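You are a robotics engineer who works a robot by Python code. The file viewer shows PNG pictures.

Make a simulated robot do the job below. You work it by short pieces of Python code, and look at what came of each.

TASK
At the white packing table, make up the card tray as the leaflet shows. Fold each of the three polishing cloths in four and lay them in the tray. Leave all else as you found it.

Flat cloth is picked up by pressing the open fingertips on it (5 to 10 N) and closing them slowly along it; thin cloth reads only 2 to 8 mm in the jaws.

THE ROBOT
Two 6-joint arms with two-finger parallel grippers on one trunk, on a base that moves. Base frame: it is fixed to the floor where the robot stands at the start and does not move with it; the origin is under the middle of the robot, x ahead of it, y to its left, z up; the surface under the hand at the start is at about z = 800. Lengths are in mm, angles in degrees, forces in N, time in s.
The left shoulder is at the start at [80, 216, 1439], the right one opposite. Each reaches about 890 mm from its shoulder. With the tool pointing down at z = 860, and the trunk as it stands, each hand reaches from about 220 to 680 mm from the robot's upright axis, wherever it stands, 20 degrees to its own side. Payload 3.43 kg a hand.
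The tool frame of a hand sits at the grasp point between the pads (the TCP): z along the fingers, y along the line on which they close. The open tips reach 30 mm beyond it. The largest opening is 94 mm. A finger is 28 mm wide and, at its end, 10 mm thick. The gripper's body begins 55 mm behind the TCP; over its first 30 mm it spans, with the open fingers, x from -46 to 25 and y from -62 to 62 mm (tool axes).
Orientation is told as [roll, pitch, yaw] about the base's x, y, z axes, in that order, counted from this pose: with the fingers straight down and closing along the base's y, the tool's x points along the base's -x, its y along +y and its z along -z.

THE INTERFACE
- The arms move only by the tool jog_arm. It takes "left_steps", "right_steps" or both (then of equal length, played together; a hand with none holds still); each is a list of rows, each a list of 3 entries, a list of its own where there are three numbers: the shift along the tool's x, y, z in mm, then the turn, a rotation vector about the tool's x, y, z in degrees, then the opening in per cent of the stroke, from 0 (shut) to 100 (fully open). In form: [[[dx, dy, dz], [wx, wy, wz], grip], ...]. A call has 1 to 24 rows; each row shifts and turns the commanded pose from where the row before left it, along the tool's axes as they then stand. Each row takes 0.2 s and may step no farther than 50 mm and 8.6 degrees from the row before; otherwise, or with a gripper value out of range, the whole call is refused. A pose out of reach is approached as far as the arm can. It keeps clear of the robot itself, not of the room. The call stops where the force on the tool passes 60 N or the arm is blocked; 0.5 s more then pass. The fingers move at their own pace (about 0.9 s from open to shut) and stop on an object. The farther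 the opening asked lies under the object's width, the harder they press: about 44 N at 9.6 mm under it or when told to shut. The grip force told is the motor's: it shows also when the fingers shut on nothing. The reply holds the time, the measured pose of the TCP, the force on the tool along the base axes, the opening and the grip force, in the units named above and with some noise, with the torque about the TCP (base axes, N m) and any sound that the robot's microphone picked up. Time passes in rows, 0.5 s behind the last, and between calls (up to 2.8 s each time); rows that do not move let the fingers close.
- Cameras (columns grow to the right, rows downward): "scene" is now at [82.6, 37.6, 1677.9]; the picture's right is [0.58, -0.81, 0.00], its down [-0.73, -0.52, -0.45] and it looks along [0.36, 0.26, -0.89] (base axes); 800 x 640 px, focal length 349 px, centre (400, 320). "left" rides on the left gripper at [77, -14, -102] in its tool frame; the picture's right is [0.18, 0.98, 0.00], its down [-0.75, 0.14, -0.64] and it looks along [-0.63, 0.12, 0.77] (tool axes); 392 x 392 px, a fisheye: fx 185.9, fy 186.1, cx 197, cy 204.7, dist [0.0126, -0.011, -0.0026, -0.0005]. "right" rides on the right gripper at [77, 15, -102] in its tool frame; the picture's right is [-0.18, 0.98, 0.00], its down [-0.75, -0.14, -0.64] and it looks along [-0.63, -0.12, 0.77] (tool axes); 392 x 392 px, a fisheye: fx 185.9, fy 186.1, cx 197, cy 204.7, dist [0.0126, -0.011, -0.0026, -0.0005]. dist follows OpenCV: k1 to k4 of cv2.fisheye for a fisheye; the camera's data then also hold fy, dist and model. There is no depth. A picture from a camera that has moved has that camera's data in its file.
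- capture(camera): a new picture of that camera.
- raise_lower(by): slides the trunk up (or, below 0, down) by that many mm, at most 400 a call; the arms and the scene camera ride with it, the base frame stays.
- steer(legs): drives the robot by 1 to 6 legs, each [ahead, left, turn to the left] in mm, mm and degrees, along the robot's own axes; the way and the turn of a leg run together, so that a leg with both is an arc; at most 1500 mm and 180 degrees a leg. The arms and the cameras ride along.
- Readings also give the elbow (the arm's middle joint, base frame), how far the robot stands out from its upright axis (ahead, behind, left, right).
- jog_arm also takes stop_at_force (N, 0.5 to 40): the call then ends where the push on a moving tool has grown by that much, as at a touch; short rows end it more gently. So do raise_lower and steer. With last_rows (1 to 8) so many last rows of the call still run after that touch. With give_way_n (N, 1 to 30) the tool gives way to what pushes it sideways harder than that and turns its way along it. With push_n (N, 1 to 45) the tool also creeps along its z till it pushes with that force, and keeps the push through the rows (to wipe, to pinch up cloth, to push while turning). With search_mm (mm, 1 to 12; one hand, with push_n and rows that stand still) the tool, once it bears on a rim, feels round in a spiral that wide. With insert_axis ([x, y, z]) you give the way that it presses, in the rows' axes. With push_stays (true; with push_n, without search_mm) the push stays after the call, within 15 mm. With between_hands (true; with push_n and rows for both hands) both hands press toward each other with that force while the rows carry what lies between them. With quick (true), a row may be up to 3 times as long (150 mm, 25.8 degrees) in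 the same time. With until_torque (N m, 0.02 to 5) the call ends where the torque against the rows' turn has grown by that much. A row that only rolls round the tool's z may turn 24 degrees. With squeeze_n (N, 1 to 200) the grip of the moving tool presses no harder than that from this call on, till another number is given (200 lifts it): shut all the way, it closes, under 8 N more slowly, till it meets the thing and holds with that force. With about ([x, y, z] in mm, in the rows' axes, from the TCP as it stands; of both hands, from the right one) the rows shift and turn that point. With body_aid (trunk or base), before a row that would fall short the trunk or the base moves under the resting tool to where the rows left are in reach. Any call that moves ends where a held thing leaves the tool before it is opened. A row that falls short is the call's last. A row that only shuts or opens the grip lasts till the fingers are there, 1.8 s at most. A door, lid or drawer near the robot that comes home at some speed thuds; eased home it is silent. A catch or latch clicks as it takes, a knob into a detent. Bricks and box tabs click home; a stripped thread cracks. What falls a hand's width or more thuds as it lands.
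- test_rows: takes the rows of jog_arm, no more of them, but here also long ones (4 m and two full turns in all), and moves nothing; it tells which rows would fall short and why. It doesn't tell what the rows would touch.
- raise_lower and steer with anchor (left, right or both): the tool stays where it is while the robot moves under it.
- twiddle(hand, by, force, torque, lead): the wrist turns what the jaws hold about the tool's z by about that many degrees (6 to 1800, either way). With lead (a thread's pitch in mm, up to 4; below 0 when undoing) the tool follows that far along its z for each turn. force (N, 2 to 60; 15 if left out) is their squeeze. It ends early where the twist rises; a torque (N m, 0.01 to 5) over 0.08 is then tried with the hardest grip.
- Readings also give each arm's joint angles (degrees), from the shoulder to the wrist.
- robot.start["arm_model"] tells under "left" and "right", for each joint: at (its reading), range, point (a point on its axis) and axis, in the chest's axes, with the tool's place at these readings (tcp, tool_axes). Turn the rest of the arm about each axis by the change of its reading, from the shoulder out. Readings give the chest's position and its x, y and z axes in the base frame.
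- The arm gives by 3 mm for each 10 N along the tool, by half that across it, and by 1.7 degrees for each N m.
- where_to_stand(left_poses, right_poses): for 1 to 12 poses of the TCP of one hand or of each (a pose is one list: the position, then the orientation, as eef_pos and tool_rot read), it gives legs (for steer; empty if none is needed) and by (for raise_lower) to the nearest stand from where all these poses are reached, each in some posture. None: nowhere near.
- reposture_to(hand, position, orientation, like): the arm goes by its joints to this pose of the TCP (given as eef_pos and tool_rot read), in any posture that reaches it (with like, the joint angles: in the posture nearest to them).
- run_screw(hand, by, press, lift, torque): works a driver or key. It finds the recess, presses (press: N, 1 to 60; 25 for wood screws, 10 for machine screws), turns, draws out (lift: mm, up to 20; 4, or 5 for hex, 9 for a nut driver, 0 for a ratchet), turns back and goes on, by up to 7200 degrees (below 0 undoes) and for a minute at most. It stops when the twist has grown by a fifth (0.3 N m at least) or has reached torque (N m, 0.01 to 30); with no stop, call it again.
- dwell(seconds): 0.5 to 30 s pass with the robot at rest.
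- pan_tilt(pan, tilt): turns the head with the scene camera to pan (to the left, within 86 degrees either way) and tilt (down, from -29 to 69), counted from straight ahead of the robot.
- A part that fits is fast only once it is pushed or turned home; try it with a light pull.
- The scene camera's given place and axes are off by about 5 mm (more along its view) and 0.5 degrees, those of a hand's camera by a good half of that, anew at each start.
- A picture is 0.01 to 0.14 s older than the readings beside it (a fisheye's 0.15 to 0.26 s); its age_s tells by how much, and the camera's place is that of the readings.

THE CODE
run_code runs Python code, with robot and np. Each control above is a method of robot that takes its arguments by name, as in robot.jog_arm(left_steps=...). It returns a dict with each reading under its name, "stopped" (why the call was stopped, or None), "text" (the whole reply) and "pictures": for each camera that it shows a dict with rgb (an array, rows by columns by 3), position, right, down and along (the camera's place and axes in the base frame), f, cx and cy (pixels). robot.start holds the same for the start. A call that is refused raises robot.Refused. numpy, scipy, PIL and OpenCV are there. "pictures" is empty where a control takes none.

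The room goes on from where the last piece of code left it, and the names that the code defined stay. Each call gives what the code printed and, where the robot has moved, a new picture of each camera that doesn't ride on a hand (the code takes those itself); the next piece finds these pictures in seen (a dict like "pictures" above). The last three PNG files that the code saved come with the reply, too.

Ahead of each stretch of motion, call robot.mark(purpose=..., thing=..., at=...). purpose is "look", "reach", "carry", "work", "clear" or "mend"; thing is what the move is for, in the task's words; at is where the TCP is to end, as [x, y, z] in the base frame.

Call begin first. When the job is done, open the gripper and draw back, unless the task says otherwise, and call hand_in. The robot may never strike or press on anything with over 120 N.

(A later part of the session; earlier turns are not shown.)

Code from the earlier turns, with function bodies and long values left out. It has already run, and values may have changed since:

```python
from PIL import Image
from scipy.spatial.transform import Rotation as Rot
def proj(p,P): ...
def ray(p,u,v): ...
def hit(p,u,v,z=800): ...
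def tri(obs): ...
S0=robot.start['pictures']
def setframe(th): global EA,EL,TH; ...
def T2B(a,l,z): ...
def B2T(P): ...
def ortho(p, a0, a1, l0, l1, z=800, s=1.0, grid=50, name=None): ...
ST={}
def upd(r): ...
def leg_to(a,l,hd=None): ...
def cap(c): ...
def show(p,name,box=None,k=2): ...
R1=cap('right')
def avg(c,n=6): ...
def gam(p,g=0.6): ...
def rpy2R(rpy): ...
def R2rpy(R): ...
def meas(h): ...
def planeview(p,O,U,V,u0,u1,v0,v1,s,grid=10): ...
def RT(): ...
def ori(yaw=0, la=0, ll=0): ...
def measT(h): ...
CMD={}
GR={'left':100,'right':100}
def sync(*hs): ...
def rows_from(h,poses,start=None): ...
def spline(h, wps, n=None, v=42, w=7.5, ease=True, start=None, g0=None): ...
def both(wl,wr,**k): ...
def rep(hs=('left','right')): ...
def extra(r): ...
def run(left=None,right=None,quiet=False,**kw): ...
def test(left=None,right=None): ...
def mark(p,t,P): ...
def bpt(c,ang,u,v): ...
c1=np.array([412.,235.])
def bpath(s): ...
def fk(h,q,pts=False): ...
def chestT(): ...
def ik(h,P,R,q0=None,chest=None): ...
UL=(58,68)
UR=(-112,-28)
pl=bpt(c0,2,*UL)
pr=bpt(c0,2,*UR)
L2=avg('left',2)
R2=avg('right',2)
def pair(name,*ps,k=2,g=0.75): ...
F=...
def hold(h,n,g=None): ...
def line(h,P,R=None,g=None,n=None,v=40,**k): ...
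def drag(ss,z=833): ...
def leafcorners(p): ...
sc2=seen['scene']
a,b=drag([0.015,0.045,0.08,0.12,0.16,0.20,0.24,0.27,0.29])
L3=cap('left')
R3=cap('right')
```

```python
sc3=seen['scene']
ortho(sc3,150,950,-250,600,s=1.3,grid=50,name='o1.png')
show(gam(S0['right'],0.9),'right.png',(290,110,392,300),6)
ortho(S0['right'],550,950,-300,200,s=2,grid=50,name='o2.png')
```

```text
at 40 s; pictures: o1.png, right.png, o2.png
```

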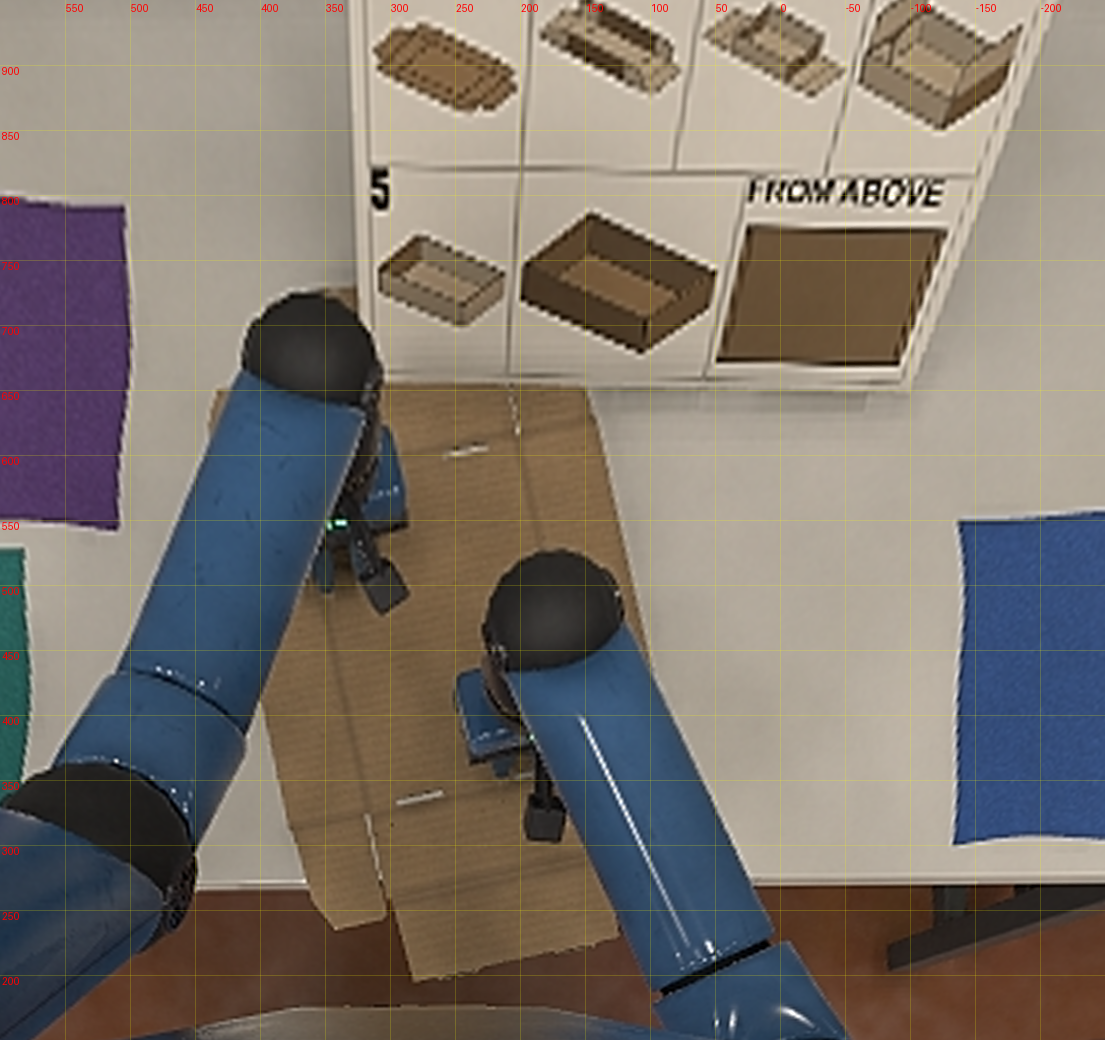

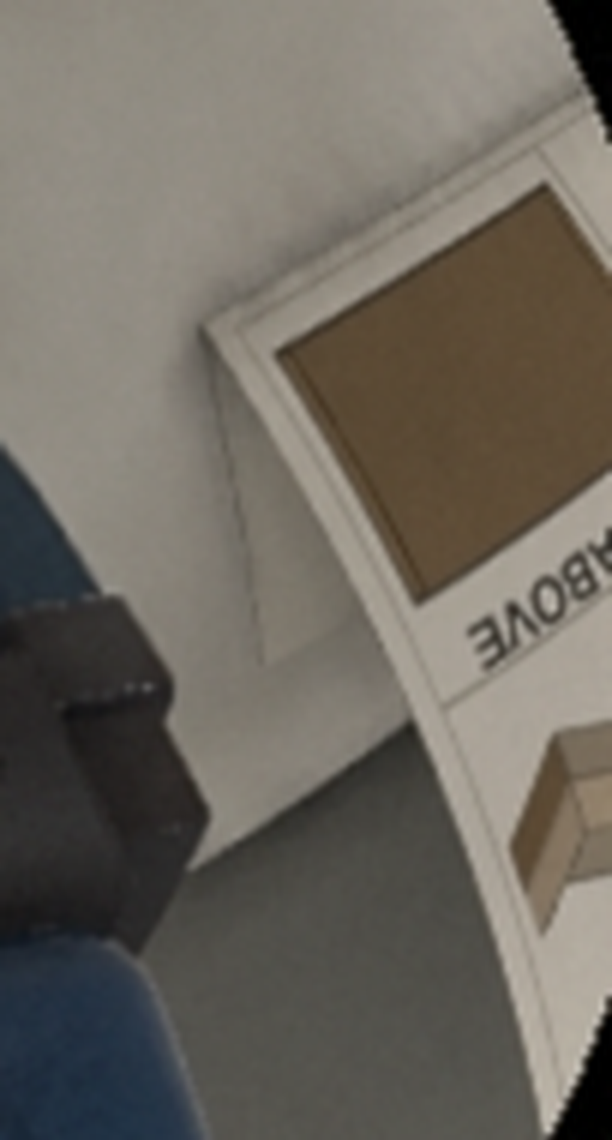

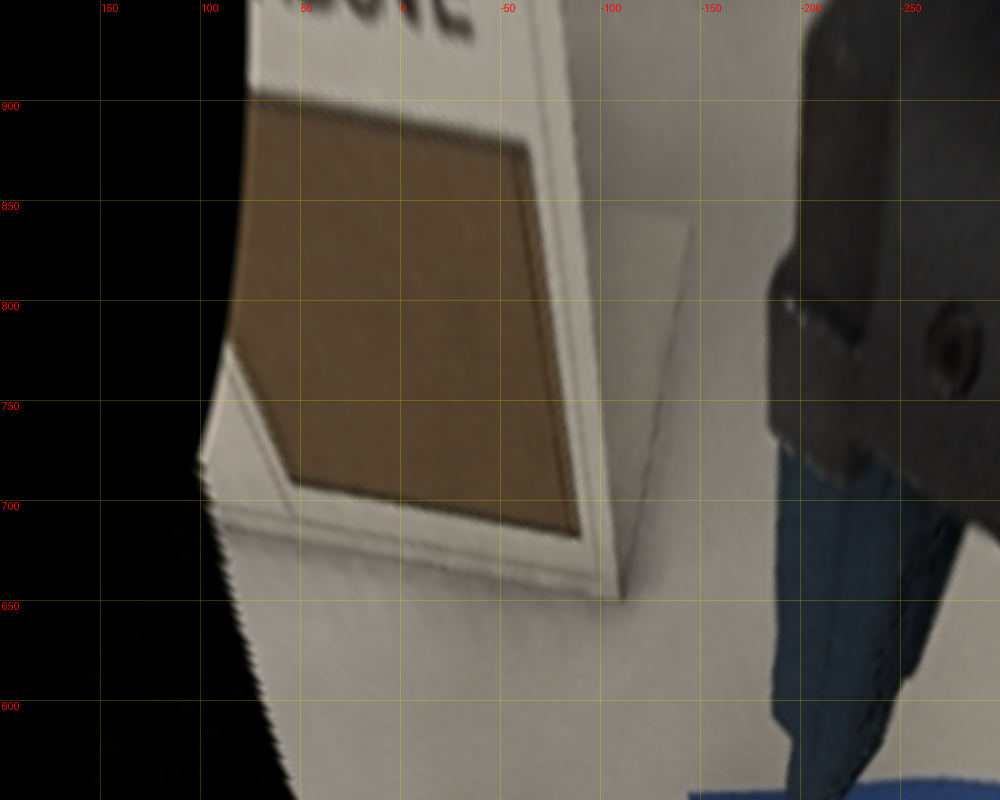

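```python
def tip2tcp(tip,R,off=(0,0,30)): return np.asarray(tip,float)-R@np.array(off,float)
Rl=ori(0,la=35)
C=chestT()[0]
print(ik('left',tip2tcp([727,285,818],Rl),Rl,chest=C+[0,0,-45]))
mark('mend','leaflet',tip2tcp([650,285,818],Rl))
r=upd(robot.raise_lower(by=-45,anchor='both')); print(extra(r),r['stopped']); sync(); rep()
P=CMD['left'][0]
a=spline('left',[(P+[8,-2,16],ori(12,la=5),20),(tip2tcp([648,285,818],Rl),Rl,20)])
run(a)
L4=cap('left'); pair('h.png',L4)
```

```text
(array([-21.40192936,  44.76633166,   0.        ,  23.23641318,
       -20.26672866, -36.65839076,  34.08994533]), np.float64(4.761580235612358e-09))
[] None
left P [510.1 334.1 833.1] cmd-meas [0. 0. 0.] z [ 0. -0. -1.] F [ 1.4  0.1 11.9] w 18.9 gf 0.3 J [-19.4, 18.3, 0.0, 73.8, 0.1, -92.1, 33.8]
right P [369.4 198.9 833. ] cmd-meas [0. 0. 0.] z [ 0.  0. -1.] F [-0.6  1.3  5.2] w 19.2 gf 0.1 J [-25.1, -3.9, 0.0, 101.7, 0.1, -97.9, 10.6]
>> None ["left joints allow a turn about the tool's z of: [200.0, -140.0]"]
left P [629.8 285.7 838.3] cmd-meas [ 0.9 -0.7  4.3] z [ 0.57 -0.   -0.82] F [ 0.5 -0.7  1.6] w 18.5 gf 0.1 J [-24.7, 23.1, 0.0, 60.9, -17.1, -52.8, 31.2]
at 45 s; pictures: scene, h.png
```

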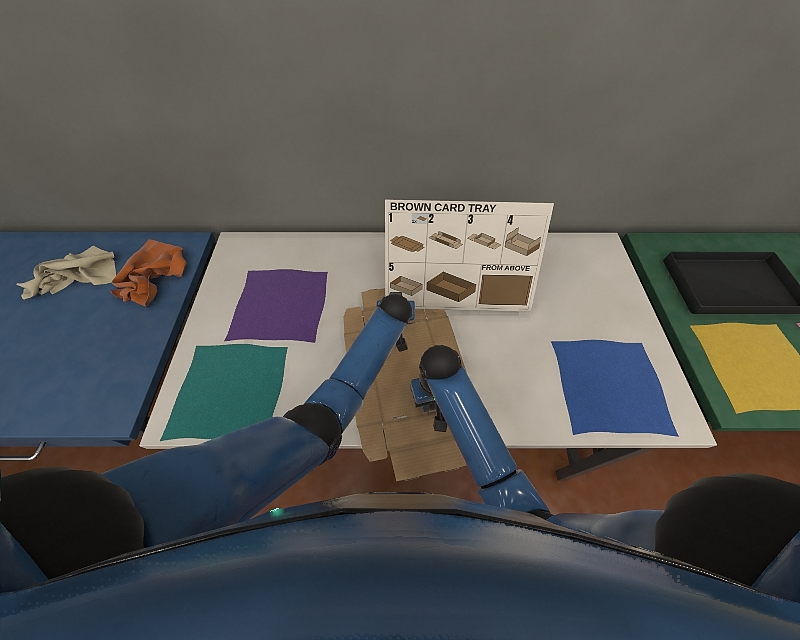

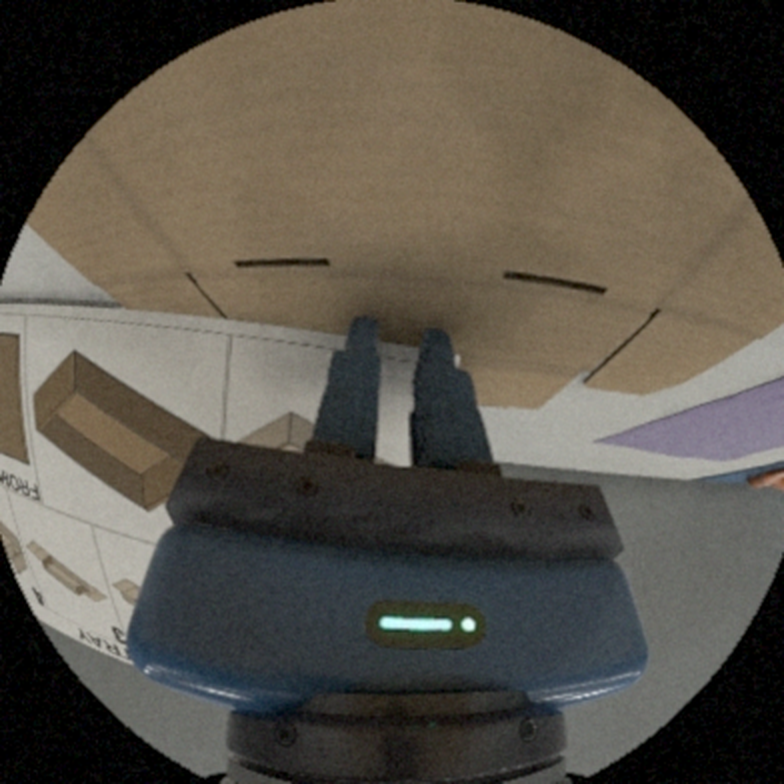

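```python
def sync(*hs,load=False):
    for h in hs or('left','right'):
        P,R=measT(h); F=RT().T@np.array(ST[h+'_ft_force'])
        if load or np.linalg.norm(F)>4.5: P=P-R@(np.array([.15,.15,.3])*(R.T@F))
        CMD[h]=(P,R)
sync(); print(CMD['right'][0])
mark('mend','leaflet',tip2tcp([719,280,817],Rl))
PR=CMD['right'][0].copy()
a=line('left',tip2tcp([719,280,817],Rl),n=12)
b=[(np.array([PR[0],PR[1],830.0]),CMD['right'][1],20)]*2
b+=spline('right',[([PR[0]-57,PR[1]-14,830.0],CMD['right'][1],20)],n=10,start=b[0][:2])
run(a,b)
L4=cap('left'); R4=cap('right'); pair('h.png',L4,R4)
```

```text
[370.66522817 198.78856142 830.33035796]
>> None ["left joints allow a turn about the tool's z of: [200.0, -130.0]", "right joints allow a turn about the tool's z of: [160.0, -180.0]"]
left P [697.2 277.6 841.5] cmd-meas [4.6 2.4 0.1] z [ 0.57 -0.   -0.82] F [-13.2  -0.7   6.2] w 18.9 gf 0.3 J [-22.4, 41.1, 0.0, 29.9, -18.9, -40.1, 32.9]
right P [314.8 185.5 833.5] cmd-meas [-1.2 -0.7 -3.5] z [ 0.01  0.01 -1.  ] F [6.2 0.9 9. ] w 19.2 gf 0.0 J [-27.4, -12.8, 0.0, 110.1, 0.1, -96.8, 13.1]
at 50 s; pictures: scene, h.png
```

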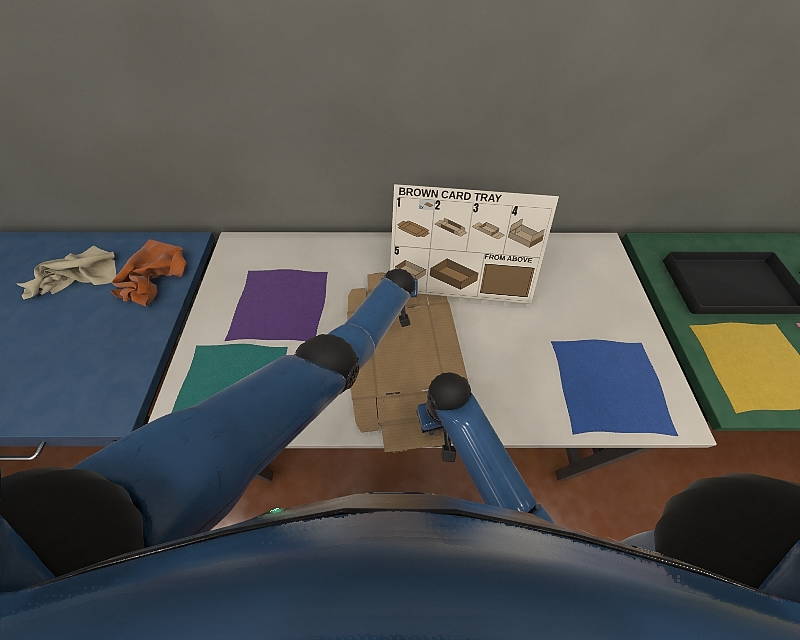

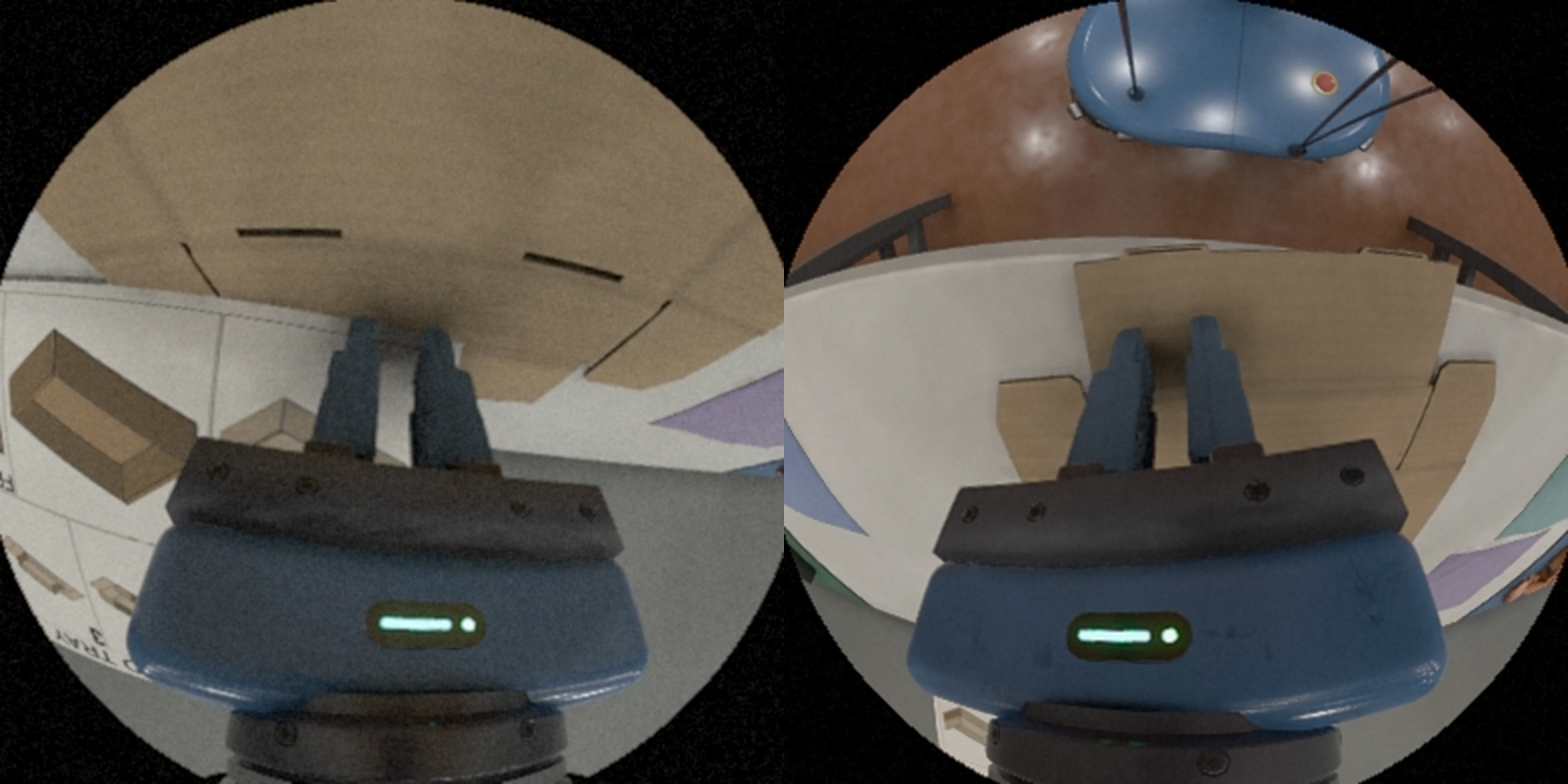

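```python
sc4=seen['scene']
L4=avg('left',5); R4=avg('right',3)
rep()
I=Image.new('RGB',(1500,1200))
I.paste(Image.fromarray(gam(L4,.8)['rgb']).crop((0,110,150,170)).resize((1500,600),Image.LANCZOS),(0,0))
I.paste(Image.fromarray(gam(L4,.8)['rgb']).crop((160,150,310,210)).resize((1500,600),Image.LANCZOS),(0,600)); I.save('left.png')
show(gam(R4,.8),'right.png',(130,105,350,205),7)
ortho(sc4,200,950,-250,600,s=1.3,grid=50,name='o1.png')
print(leafcorners(sc4))
```

```text
left P [697.2 277.6 841.5] cmd-meas [4.6 2.4 0.1] z [ 0.57 -0.   -0.82] F [-13.2  -0.7   6.2] w 18.9 gf 0.3 J [-22.4, 41.1, 0.0, 29.9, -18.9, -40.1, 32.9]
right P [314.8 185.5 833.5] cmd-meas [-1.2 -0.7 -3.5] z [ 0.01  0.01 -1.  ] F [6.2 0.9 9. ] w 19.2 gf 0.0 J [-27.4, -12.8, 0.0, 110.1, 0.1, -96.8, 13.1]
[[401.4 182.7]
 [567.2 204.4]
 [533.3 311.2]
 [391.8 288.4]]
at 57 s; pictures: left.png, right.png, o1.png
```

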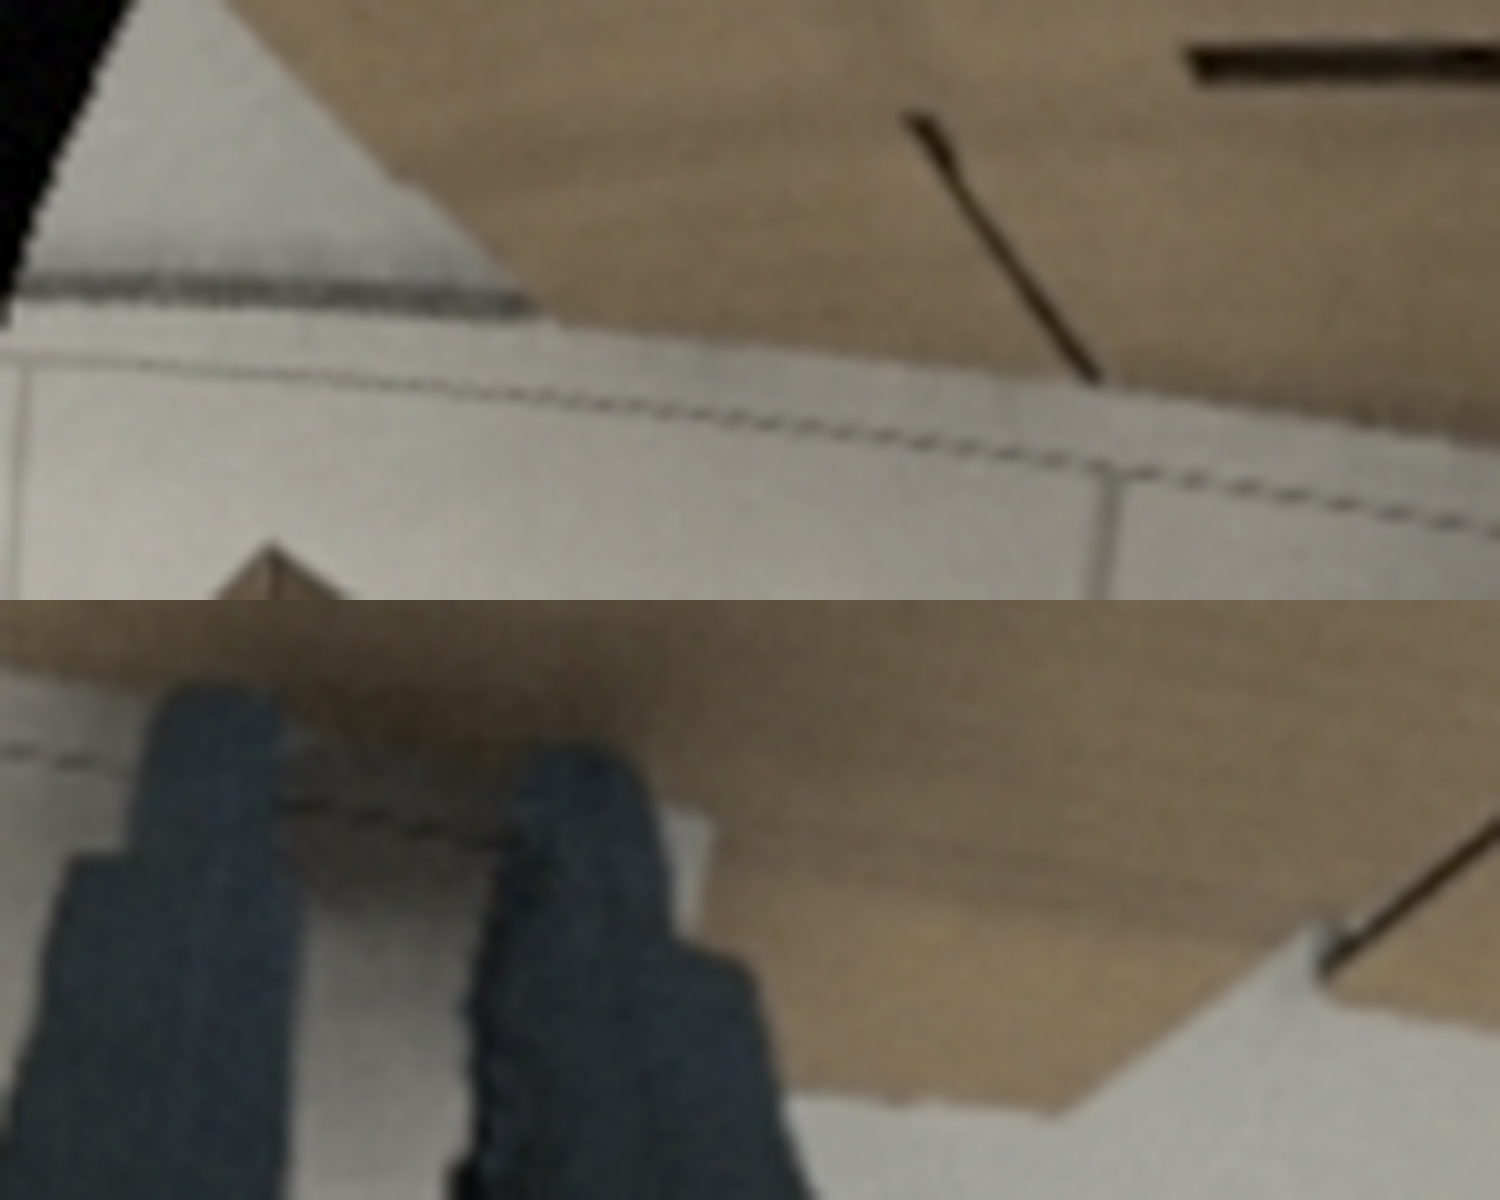

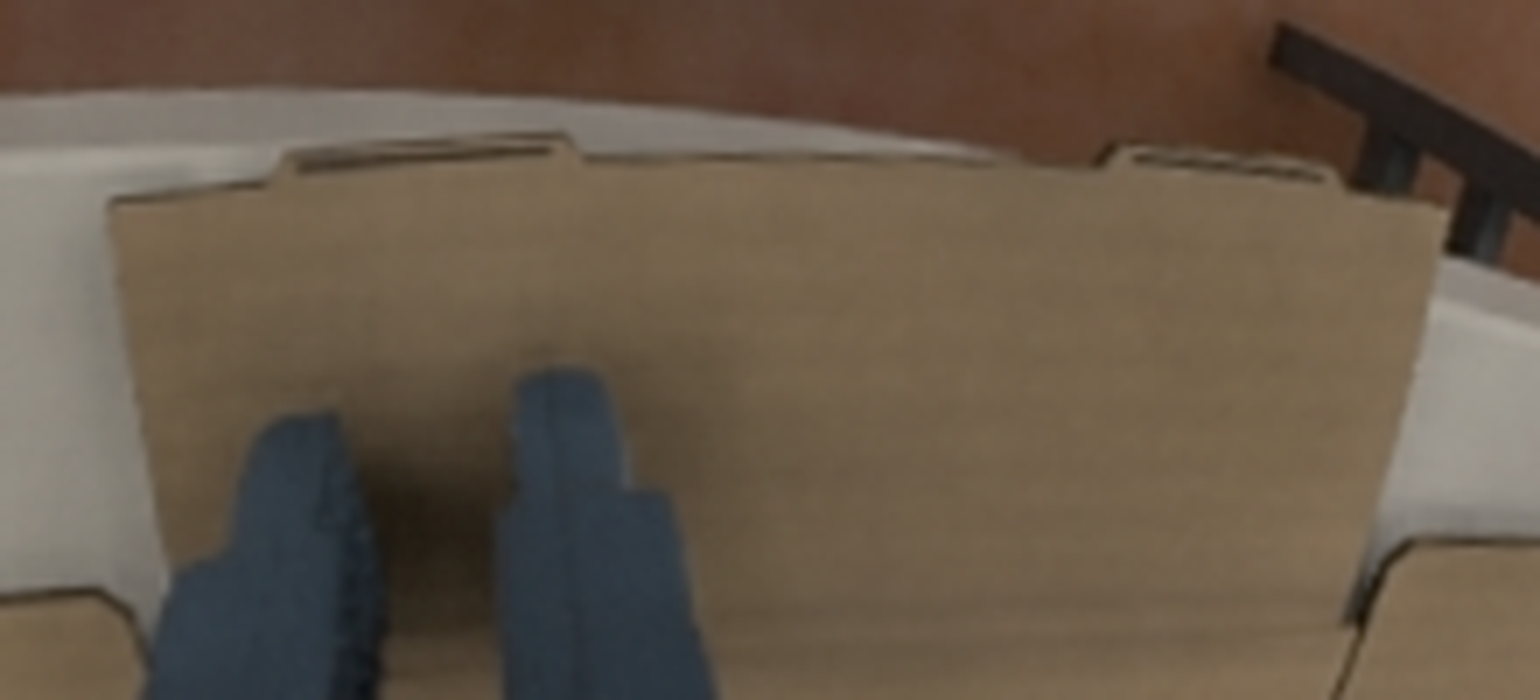

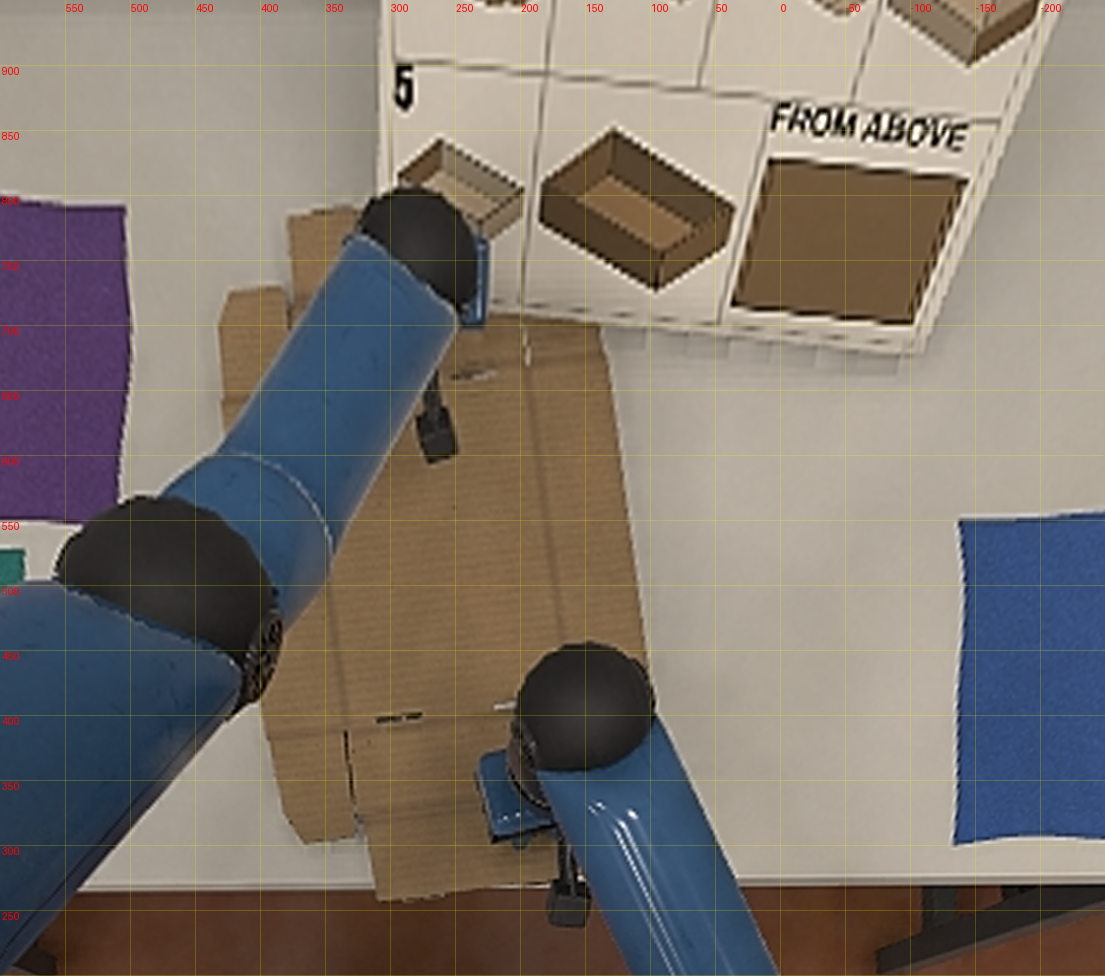

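```python
c0b=np.array([530.,264.]); an0=6.5
pr=bpt(c0b,an0,*UR); print(pr)
Rl=Rot.from_euler('z',-9,degrees=True).as_matrix()@ori(0,la=35)
PR=CMD['right'][0].copy(); PL=CMD['left'][0].copy()
mark('mend','card tray blank',[*pr,833])
b=spline('right',[(PR+[5,2,16],ori(14),20),([pr[0]-8,pr[1]-3,846],ori(an0),20),([*pr,835],ori(an0),20)],n=8)
b+=[(np.array([*pr,z]),ori(an0),20) for z in(831,827,823)]
a=spline('left',[(PL+[-12,-3,0],CMD['left'][1],100),(tip2tcp([699,236,818],Rl),Rl,100),(tip2tcp([705,236,818],Rl),Rl,100)],n=8)
a+=[a[-1]]*3
run(a,b)
b=line('right',[pr[0]-45,pr[1]-3,823],n=10)
a=line('left',tip2tcp([709,235.4,824],Rl),n=10)
run(a,b)
L5=cap('left'); R5=cap('right'); pair('h.png',L5,R5)
```

```text
[421.88964215 223.5012281 ]
>> None ["left joints allow a turn about the tool's z of: [190.0, -140.0]", "right joints allow a turn about the tool's z of: [150.0, -190.0]"]
left P [688.6 238.9 841.9] cmd-meas [-0.6 -0.2  0.7] z [ 0.57 -0.09 -0.82] F [0.8 0.2 1.2] w 93.8 gf 0.1 J [-24.7, 41.8, 0.0, 28.6, -14.7, -37.5, 24.6]
right P [421.3 223.  833. ] cmd-meas [  0.6   0.5 -10. ] z [-0. -0. -1.] F [-5.6 -6.2 29.1] w 19.2 gf 0.0 J [-25.2, 5.4, 0.0, 91.0, -0.1, -96.7, 19.0]
>> None ["left joints allow a turn about the tool's z of: [190.0, -140.0]", "right joints allow a turn about the tool's z of: [150.0, -190.0]"]
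left P [690.8 238.6 845.5] cmd-meas [ 1.2 -0.5  3.1] z [ 0.56 -0.08 -0.83] F [-8.6  0.3  1.7] w 93.4 gf 0.1 J [-24.9, 42.0, 0.0, 29.3, -15.0, -39.1, 25.2]
right P [384.8 222.6 833. ] cmd-meas [ -7.9  -2.1 -10. ] z [ 0.02  0.   -1.  ] F [17.   0.9 23.1] w 19.2 gf 0.0 J [-27.8, -0.7, 0.0, 98.3, -0.4, -96.6, 21.6]
at 65 s; pictures: scene, h.png
```

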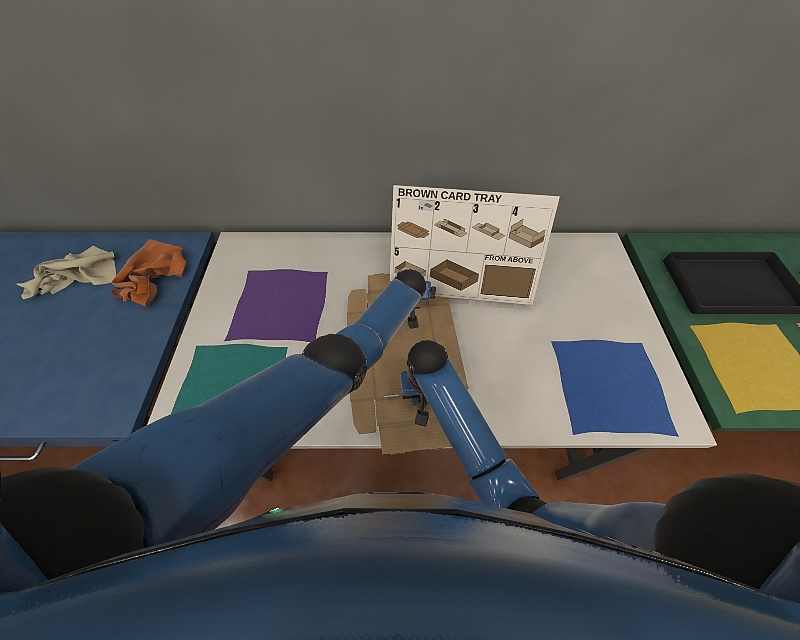

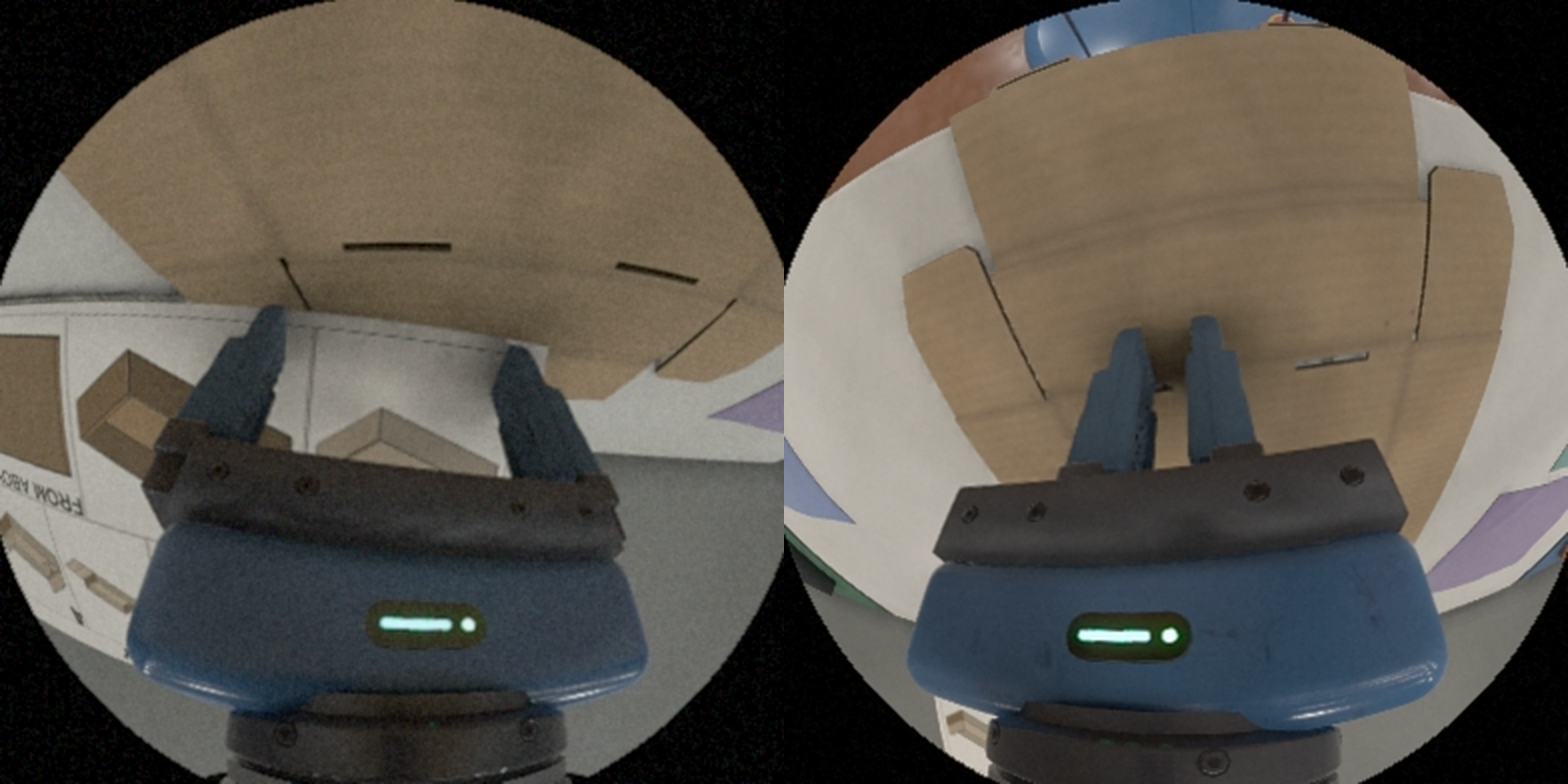

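```python
c0b=np.array([527.,264.]); an0=6.0
UR=(-75,-15); pr=bpt(c0b,an0,*UR); print(pr)
PR=CMD['right'][0].copy()
mark('mend','card tray blank',[pr[0]-110,pr[1]-5,833])
b=spline('right',[(PR+[7,2,12],ori(6.5),20),(PR+[20,6,24],ori(6.3),20),([pr[0]-8,pr[1]-2,846],ori(an0),20),([*pr,835],ori(an0),20)],n=7)
b+=[(np.array([*pr,z]),ori(an0),20) for z in(831,827.5)]
Rl2=ori(0,la=8)
a=spline('left',[(tip2tcp([672,240,828],ori(-5,la=26)),ori(-5,la=26),100)],n=9)
b2=spline('right',[([pr[0]-114,pr[1]-5,827.5],ori(an0),20)],n=14,start=b[-1][:2])
a2=spline('left',[(tip2tcp([560,250,822],Rl2),Rl2,100)],n=14,start=a[-1][:2])
t=robot.test_rows(left_steps=rows_from('left',a+a2),right_steps=rows_from('right',b+b2)); print(extra(t))
if 'every row is in reach' in t['text']:
    run(a+a2,b+b2)
    L5=cap('left'); R5=cap('right'); pair('h.png',L5,R5)
```

```text
[453.9787848  241.24253682]
['left hand would fall short: row 5 (row 5: the arm would meet the other arm; short by 3.0 mm and 1.0 degrees; another posture of the arm reaches the last pose; with body_aid the robot looks for a place from which the rows are in reach)', 'right hand would fall short: row 5 (row 5: the arm would meet the other arm; short by 17.0 mm and 0.0 degrees; another posture of the arm reaches the last pose; with body_aid the robot looks for a place from which the rows are in reach)']
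at 66 s; pictures: scene
```

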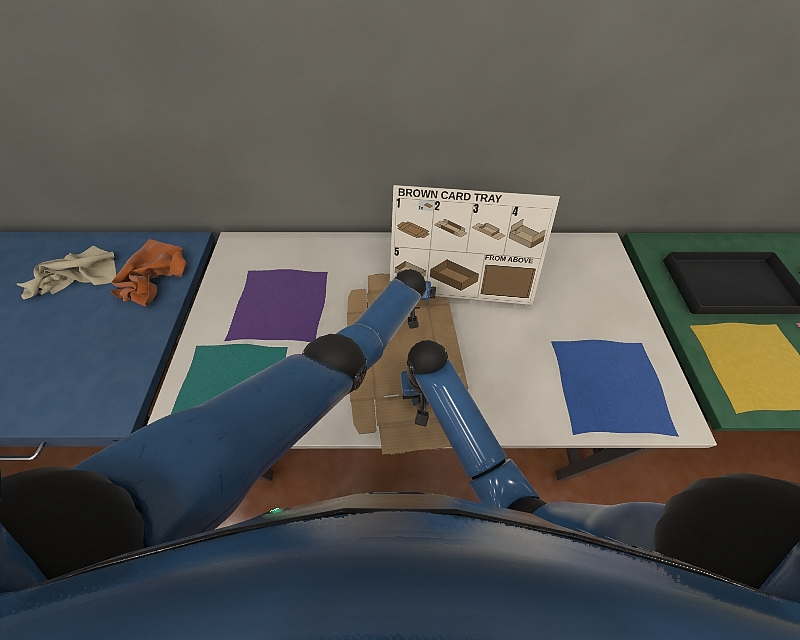

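```python
UR=(-104,-40); pr=bpt(c0b,an0,*UR); print(pr)
b=spline('right',[(PR+[7,2,12],ori(6.5),20),(PR+[18,0,23],ori(6.3),20),([pr[0]-6,pr[1]+1,845],ori(an0),20),([*pr,835],ori(an0),20)],n=6)
b+=[(np.array([*pr,z]),ori(an0),20) for z in(831,827.5)]
a=spline('left',[(tip2tcp([684,250,828],ori(-5,la=28)),ori(-5,la=28),100)],n=8)
b2=spline('right',[([pr[0]-114,pr[1]-5,827.5],ori(an0),20)],n=14,start=b[-1][:2])
a2=spline('left',[(tip2tcp([560,258,822],Rl2),Rl2,100)],n=14,start=a[-1][:2])
t=robot.test_rows(left_steps=rows_from('left',a+a2),right_steps=rows_from('right',b+b2)); print(extra(t))
if 'every row is in reach' in t['text']:
    mark('mend','card tray blank',[pr[0]-110,pr[1]-5,833])
    run(a+a2,b+b2)
    L5=cap('left'); R5=cap('right'); pair('h.png',L5,R5)
```

```text
[427.75086141 213.34816401]
['every row is in reach']
>> None ["left joints allow a turn about the tool's z of: [200.0, -140.0]", "right joints allow a turn about the tool's z of: [140.0, -190.0]"]
left P [555.7 257.7 851.8] cmd-meas [ 0.1  0.3 -0.1] z [ 0.14  0.   -0.99] F [ 0.8  1.  -0.4] w 93.8 gf 0.0 J [-27.0, 26.6, 0.0, 64.1, -3.8, -83.6, 26.7]
right P [317.3 209.4 833.1] cmd-meas [-3.6 -1.  -5.6] z [ 0.01  0.   -1.  ] F [ 5.1  0.1 17.3] w 18.9 gf 0.1 J [-31.7, -10.7, 0.0, 108.3, -0.2, -97.3, 26.0]
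at 76 s; pictures: scene, h.png
```

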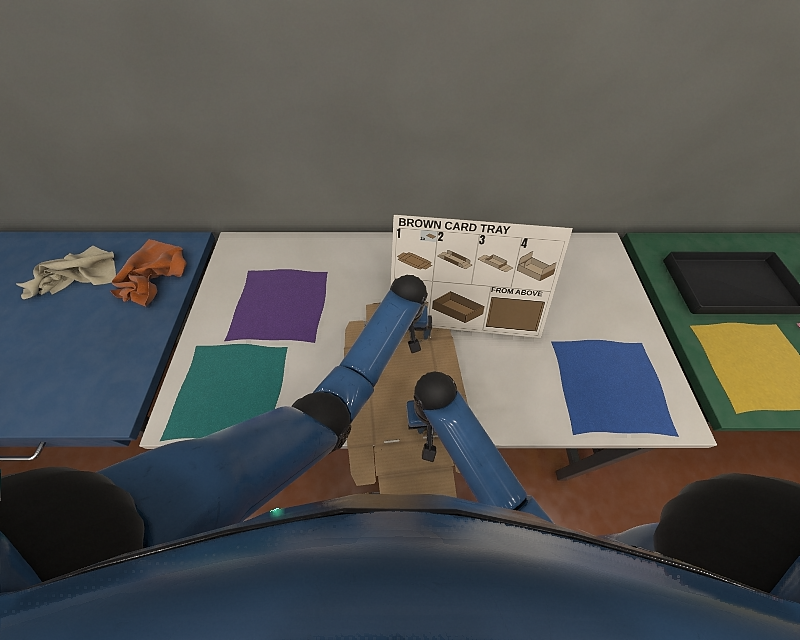

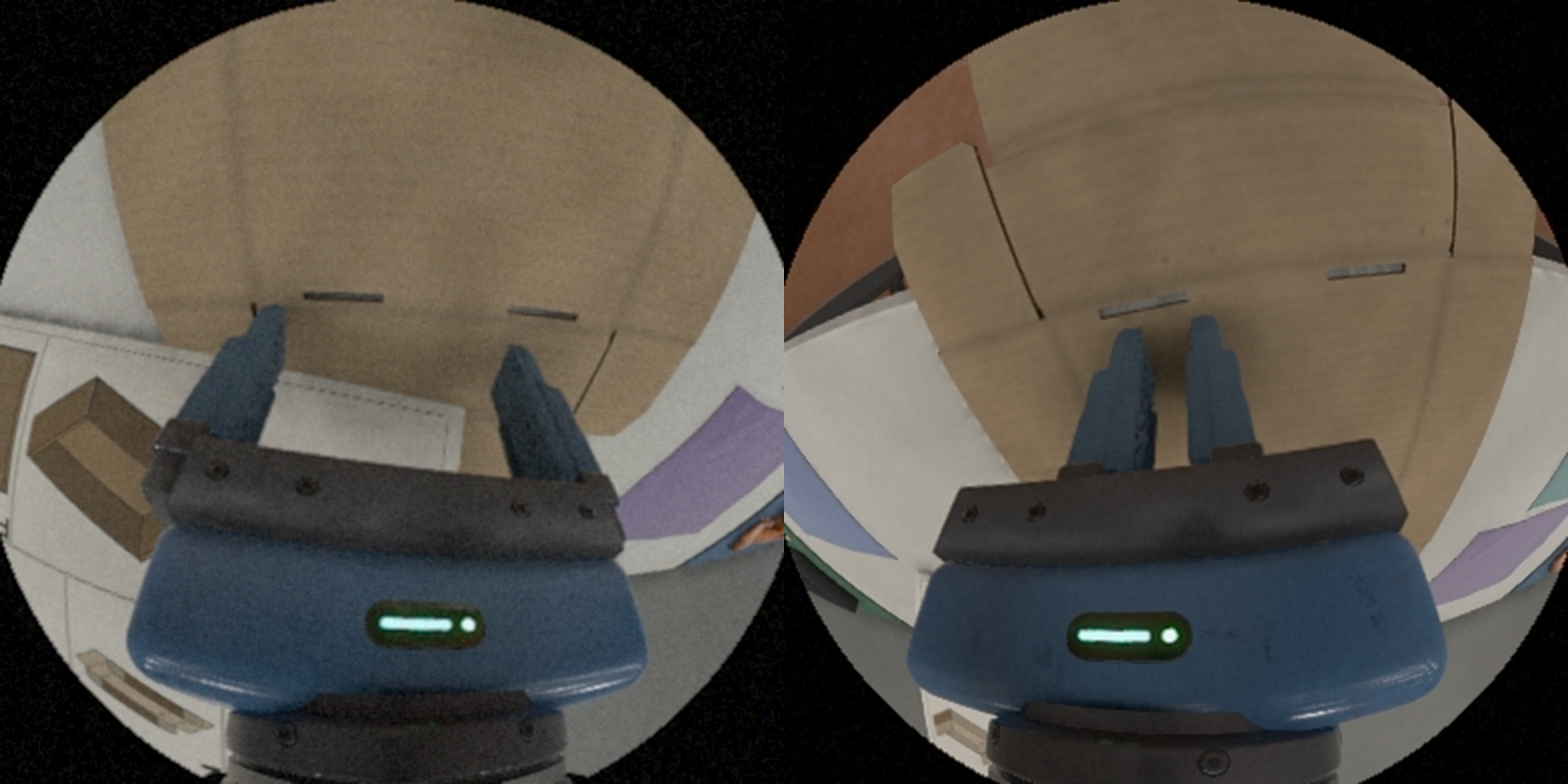

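```python
sc5=seen['scene']
ortho(sc5,150,850,-250,600,s=1.4,grid=50,name='o1.png')
ortho(gam(L5,.8),440,700,60,440,z=803,s=3.2,grid=20,name='o2.png')
ortho(gam(R5,.8),160,420,60,440,z=803,s=3.2,grid=20,name='o3.png')
```

```text
at 76 s; pictures: o1.png, o2.png, o3.png
```

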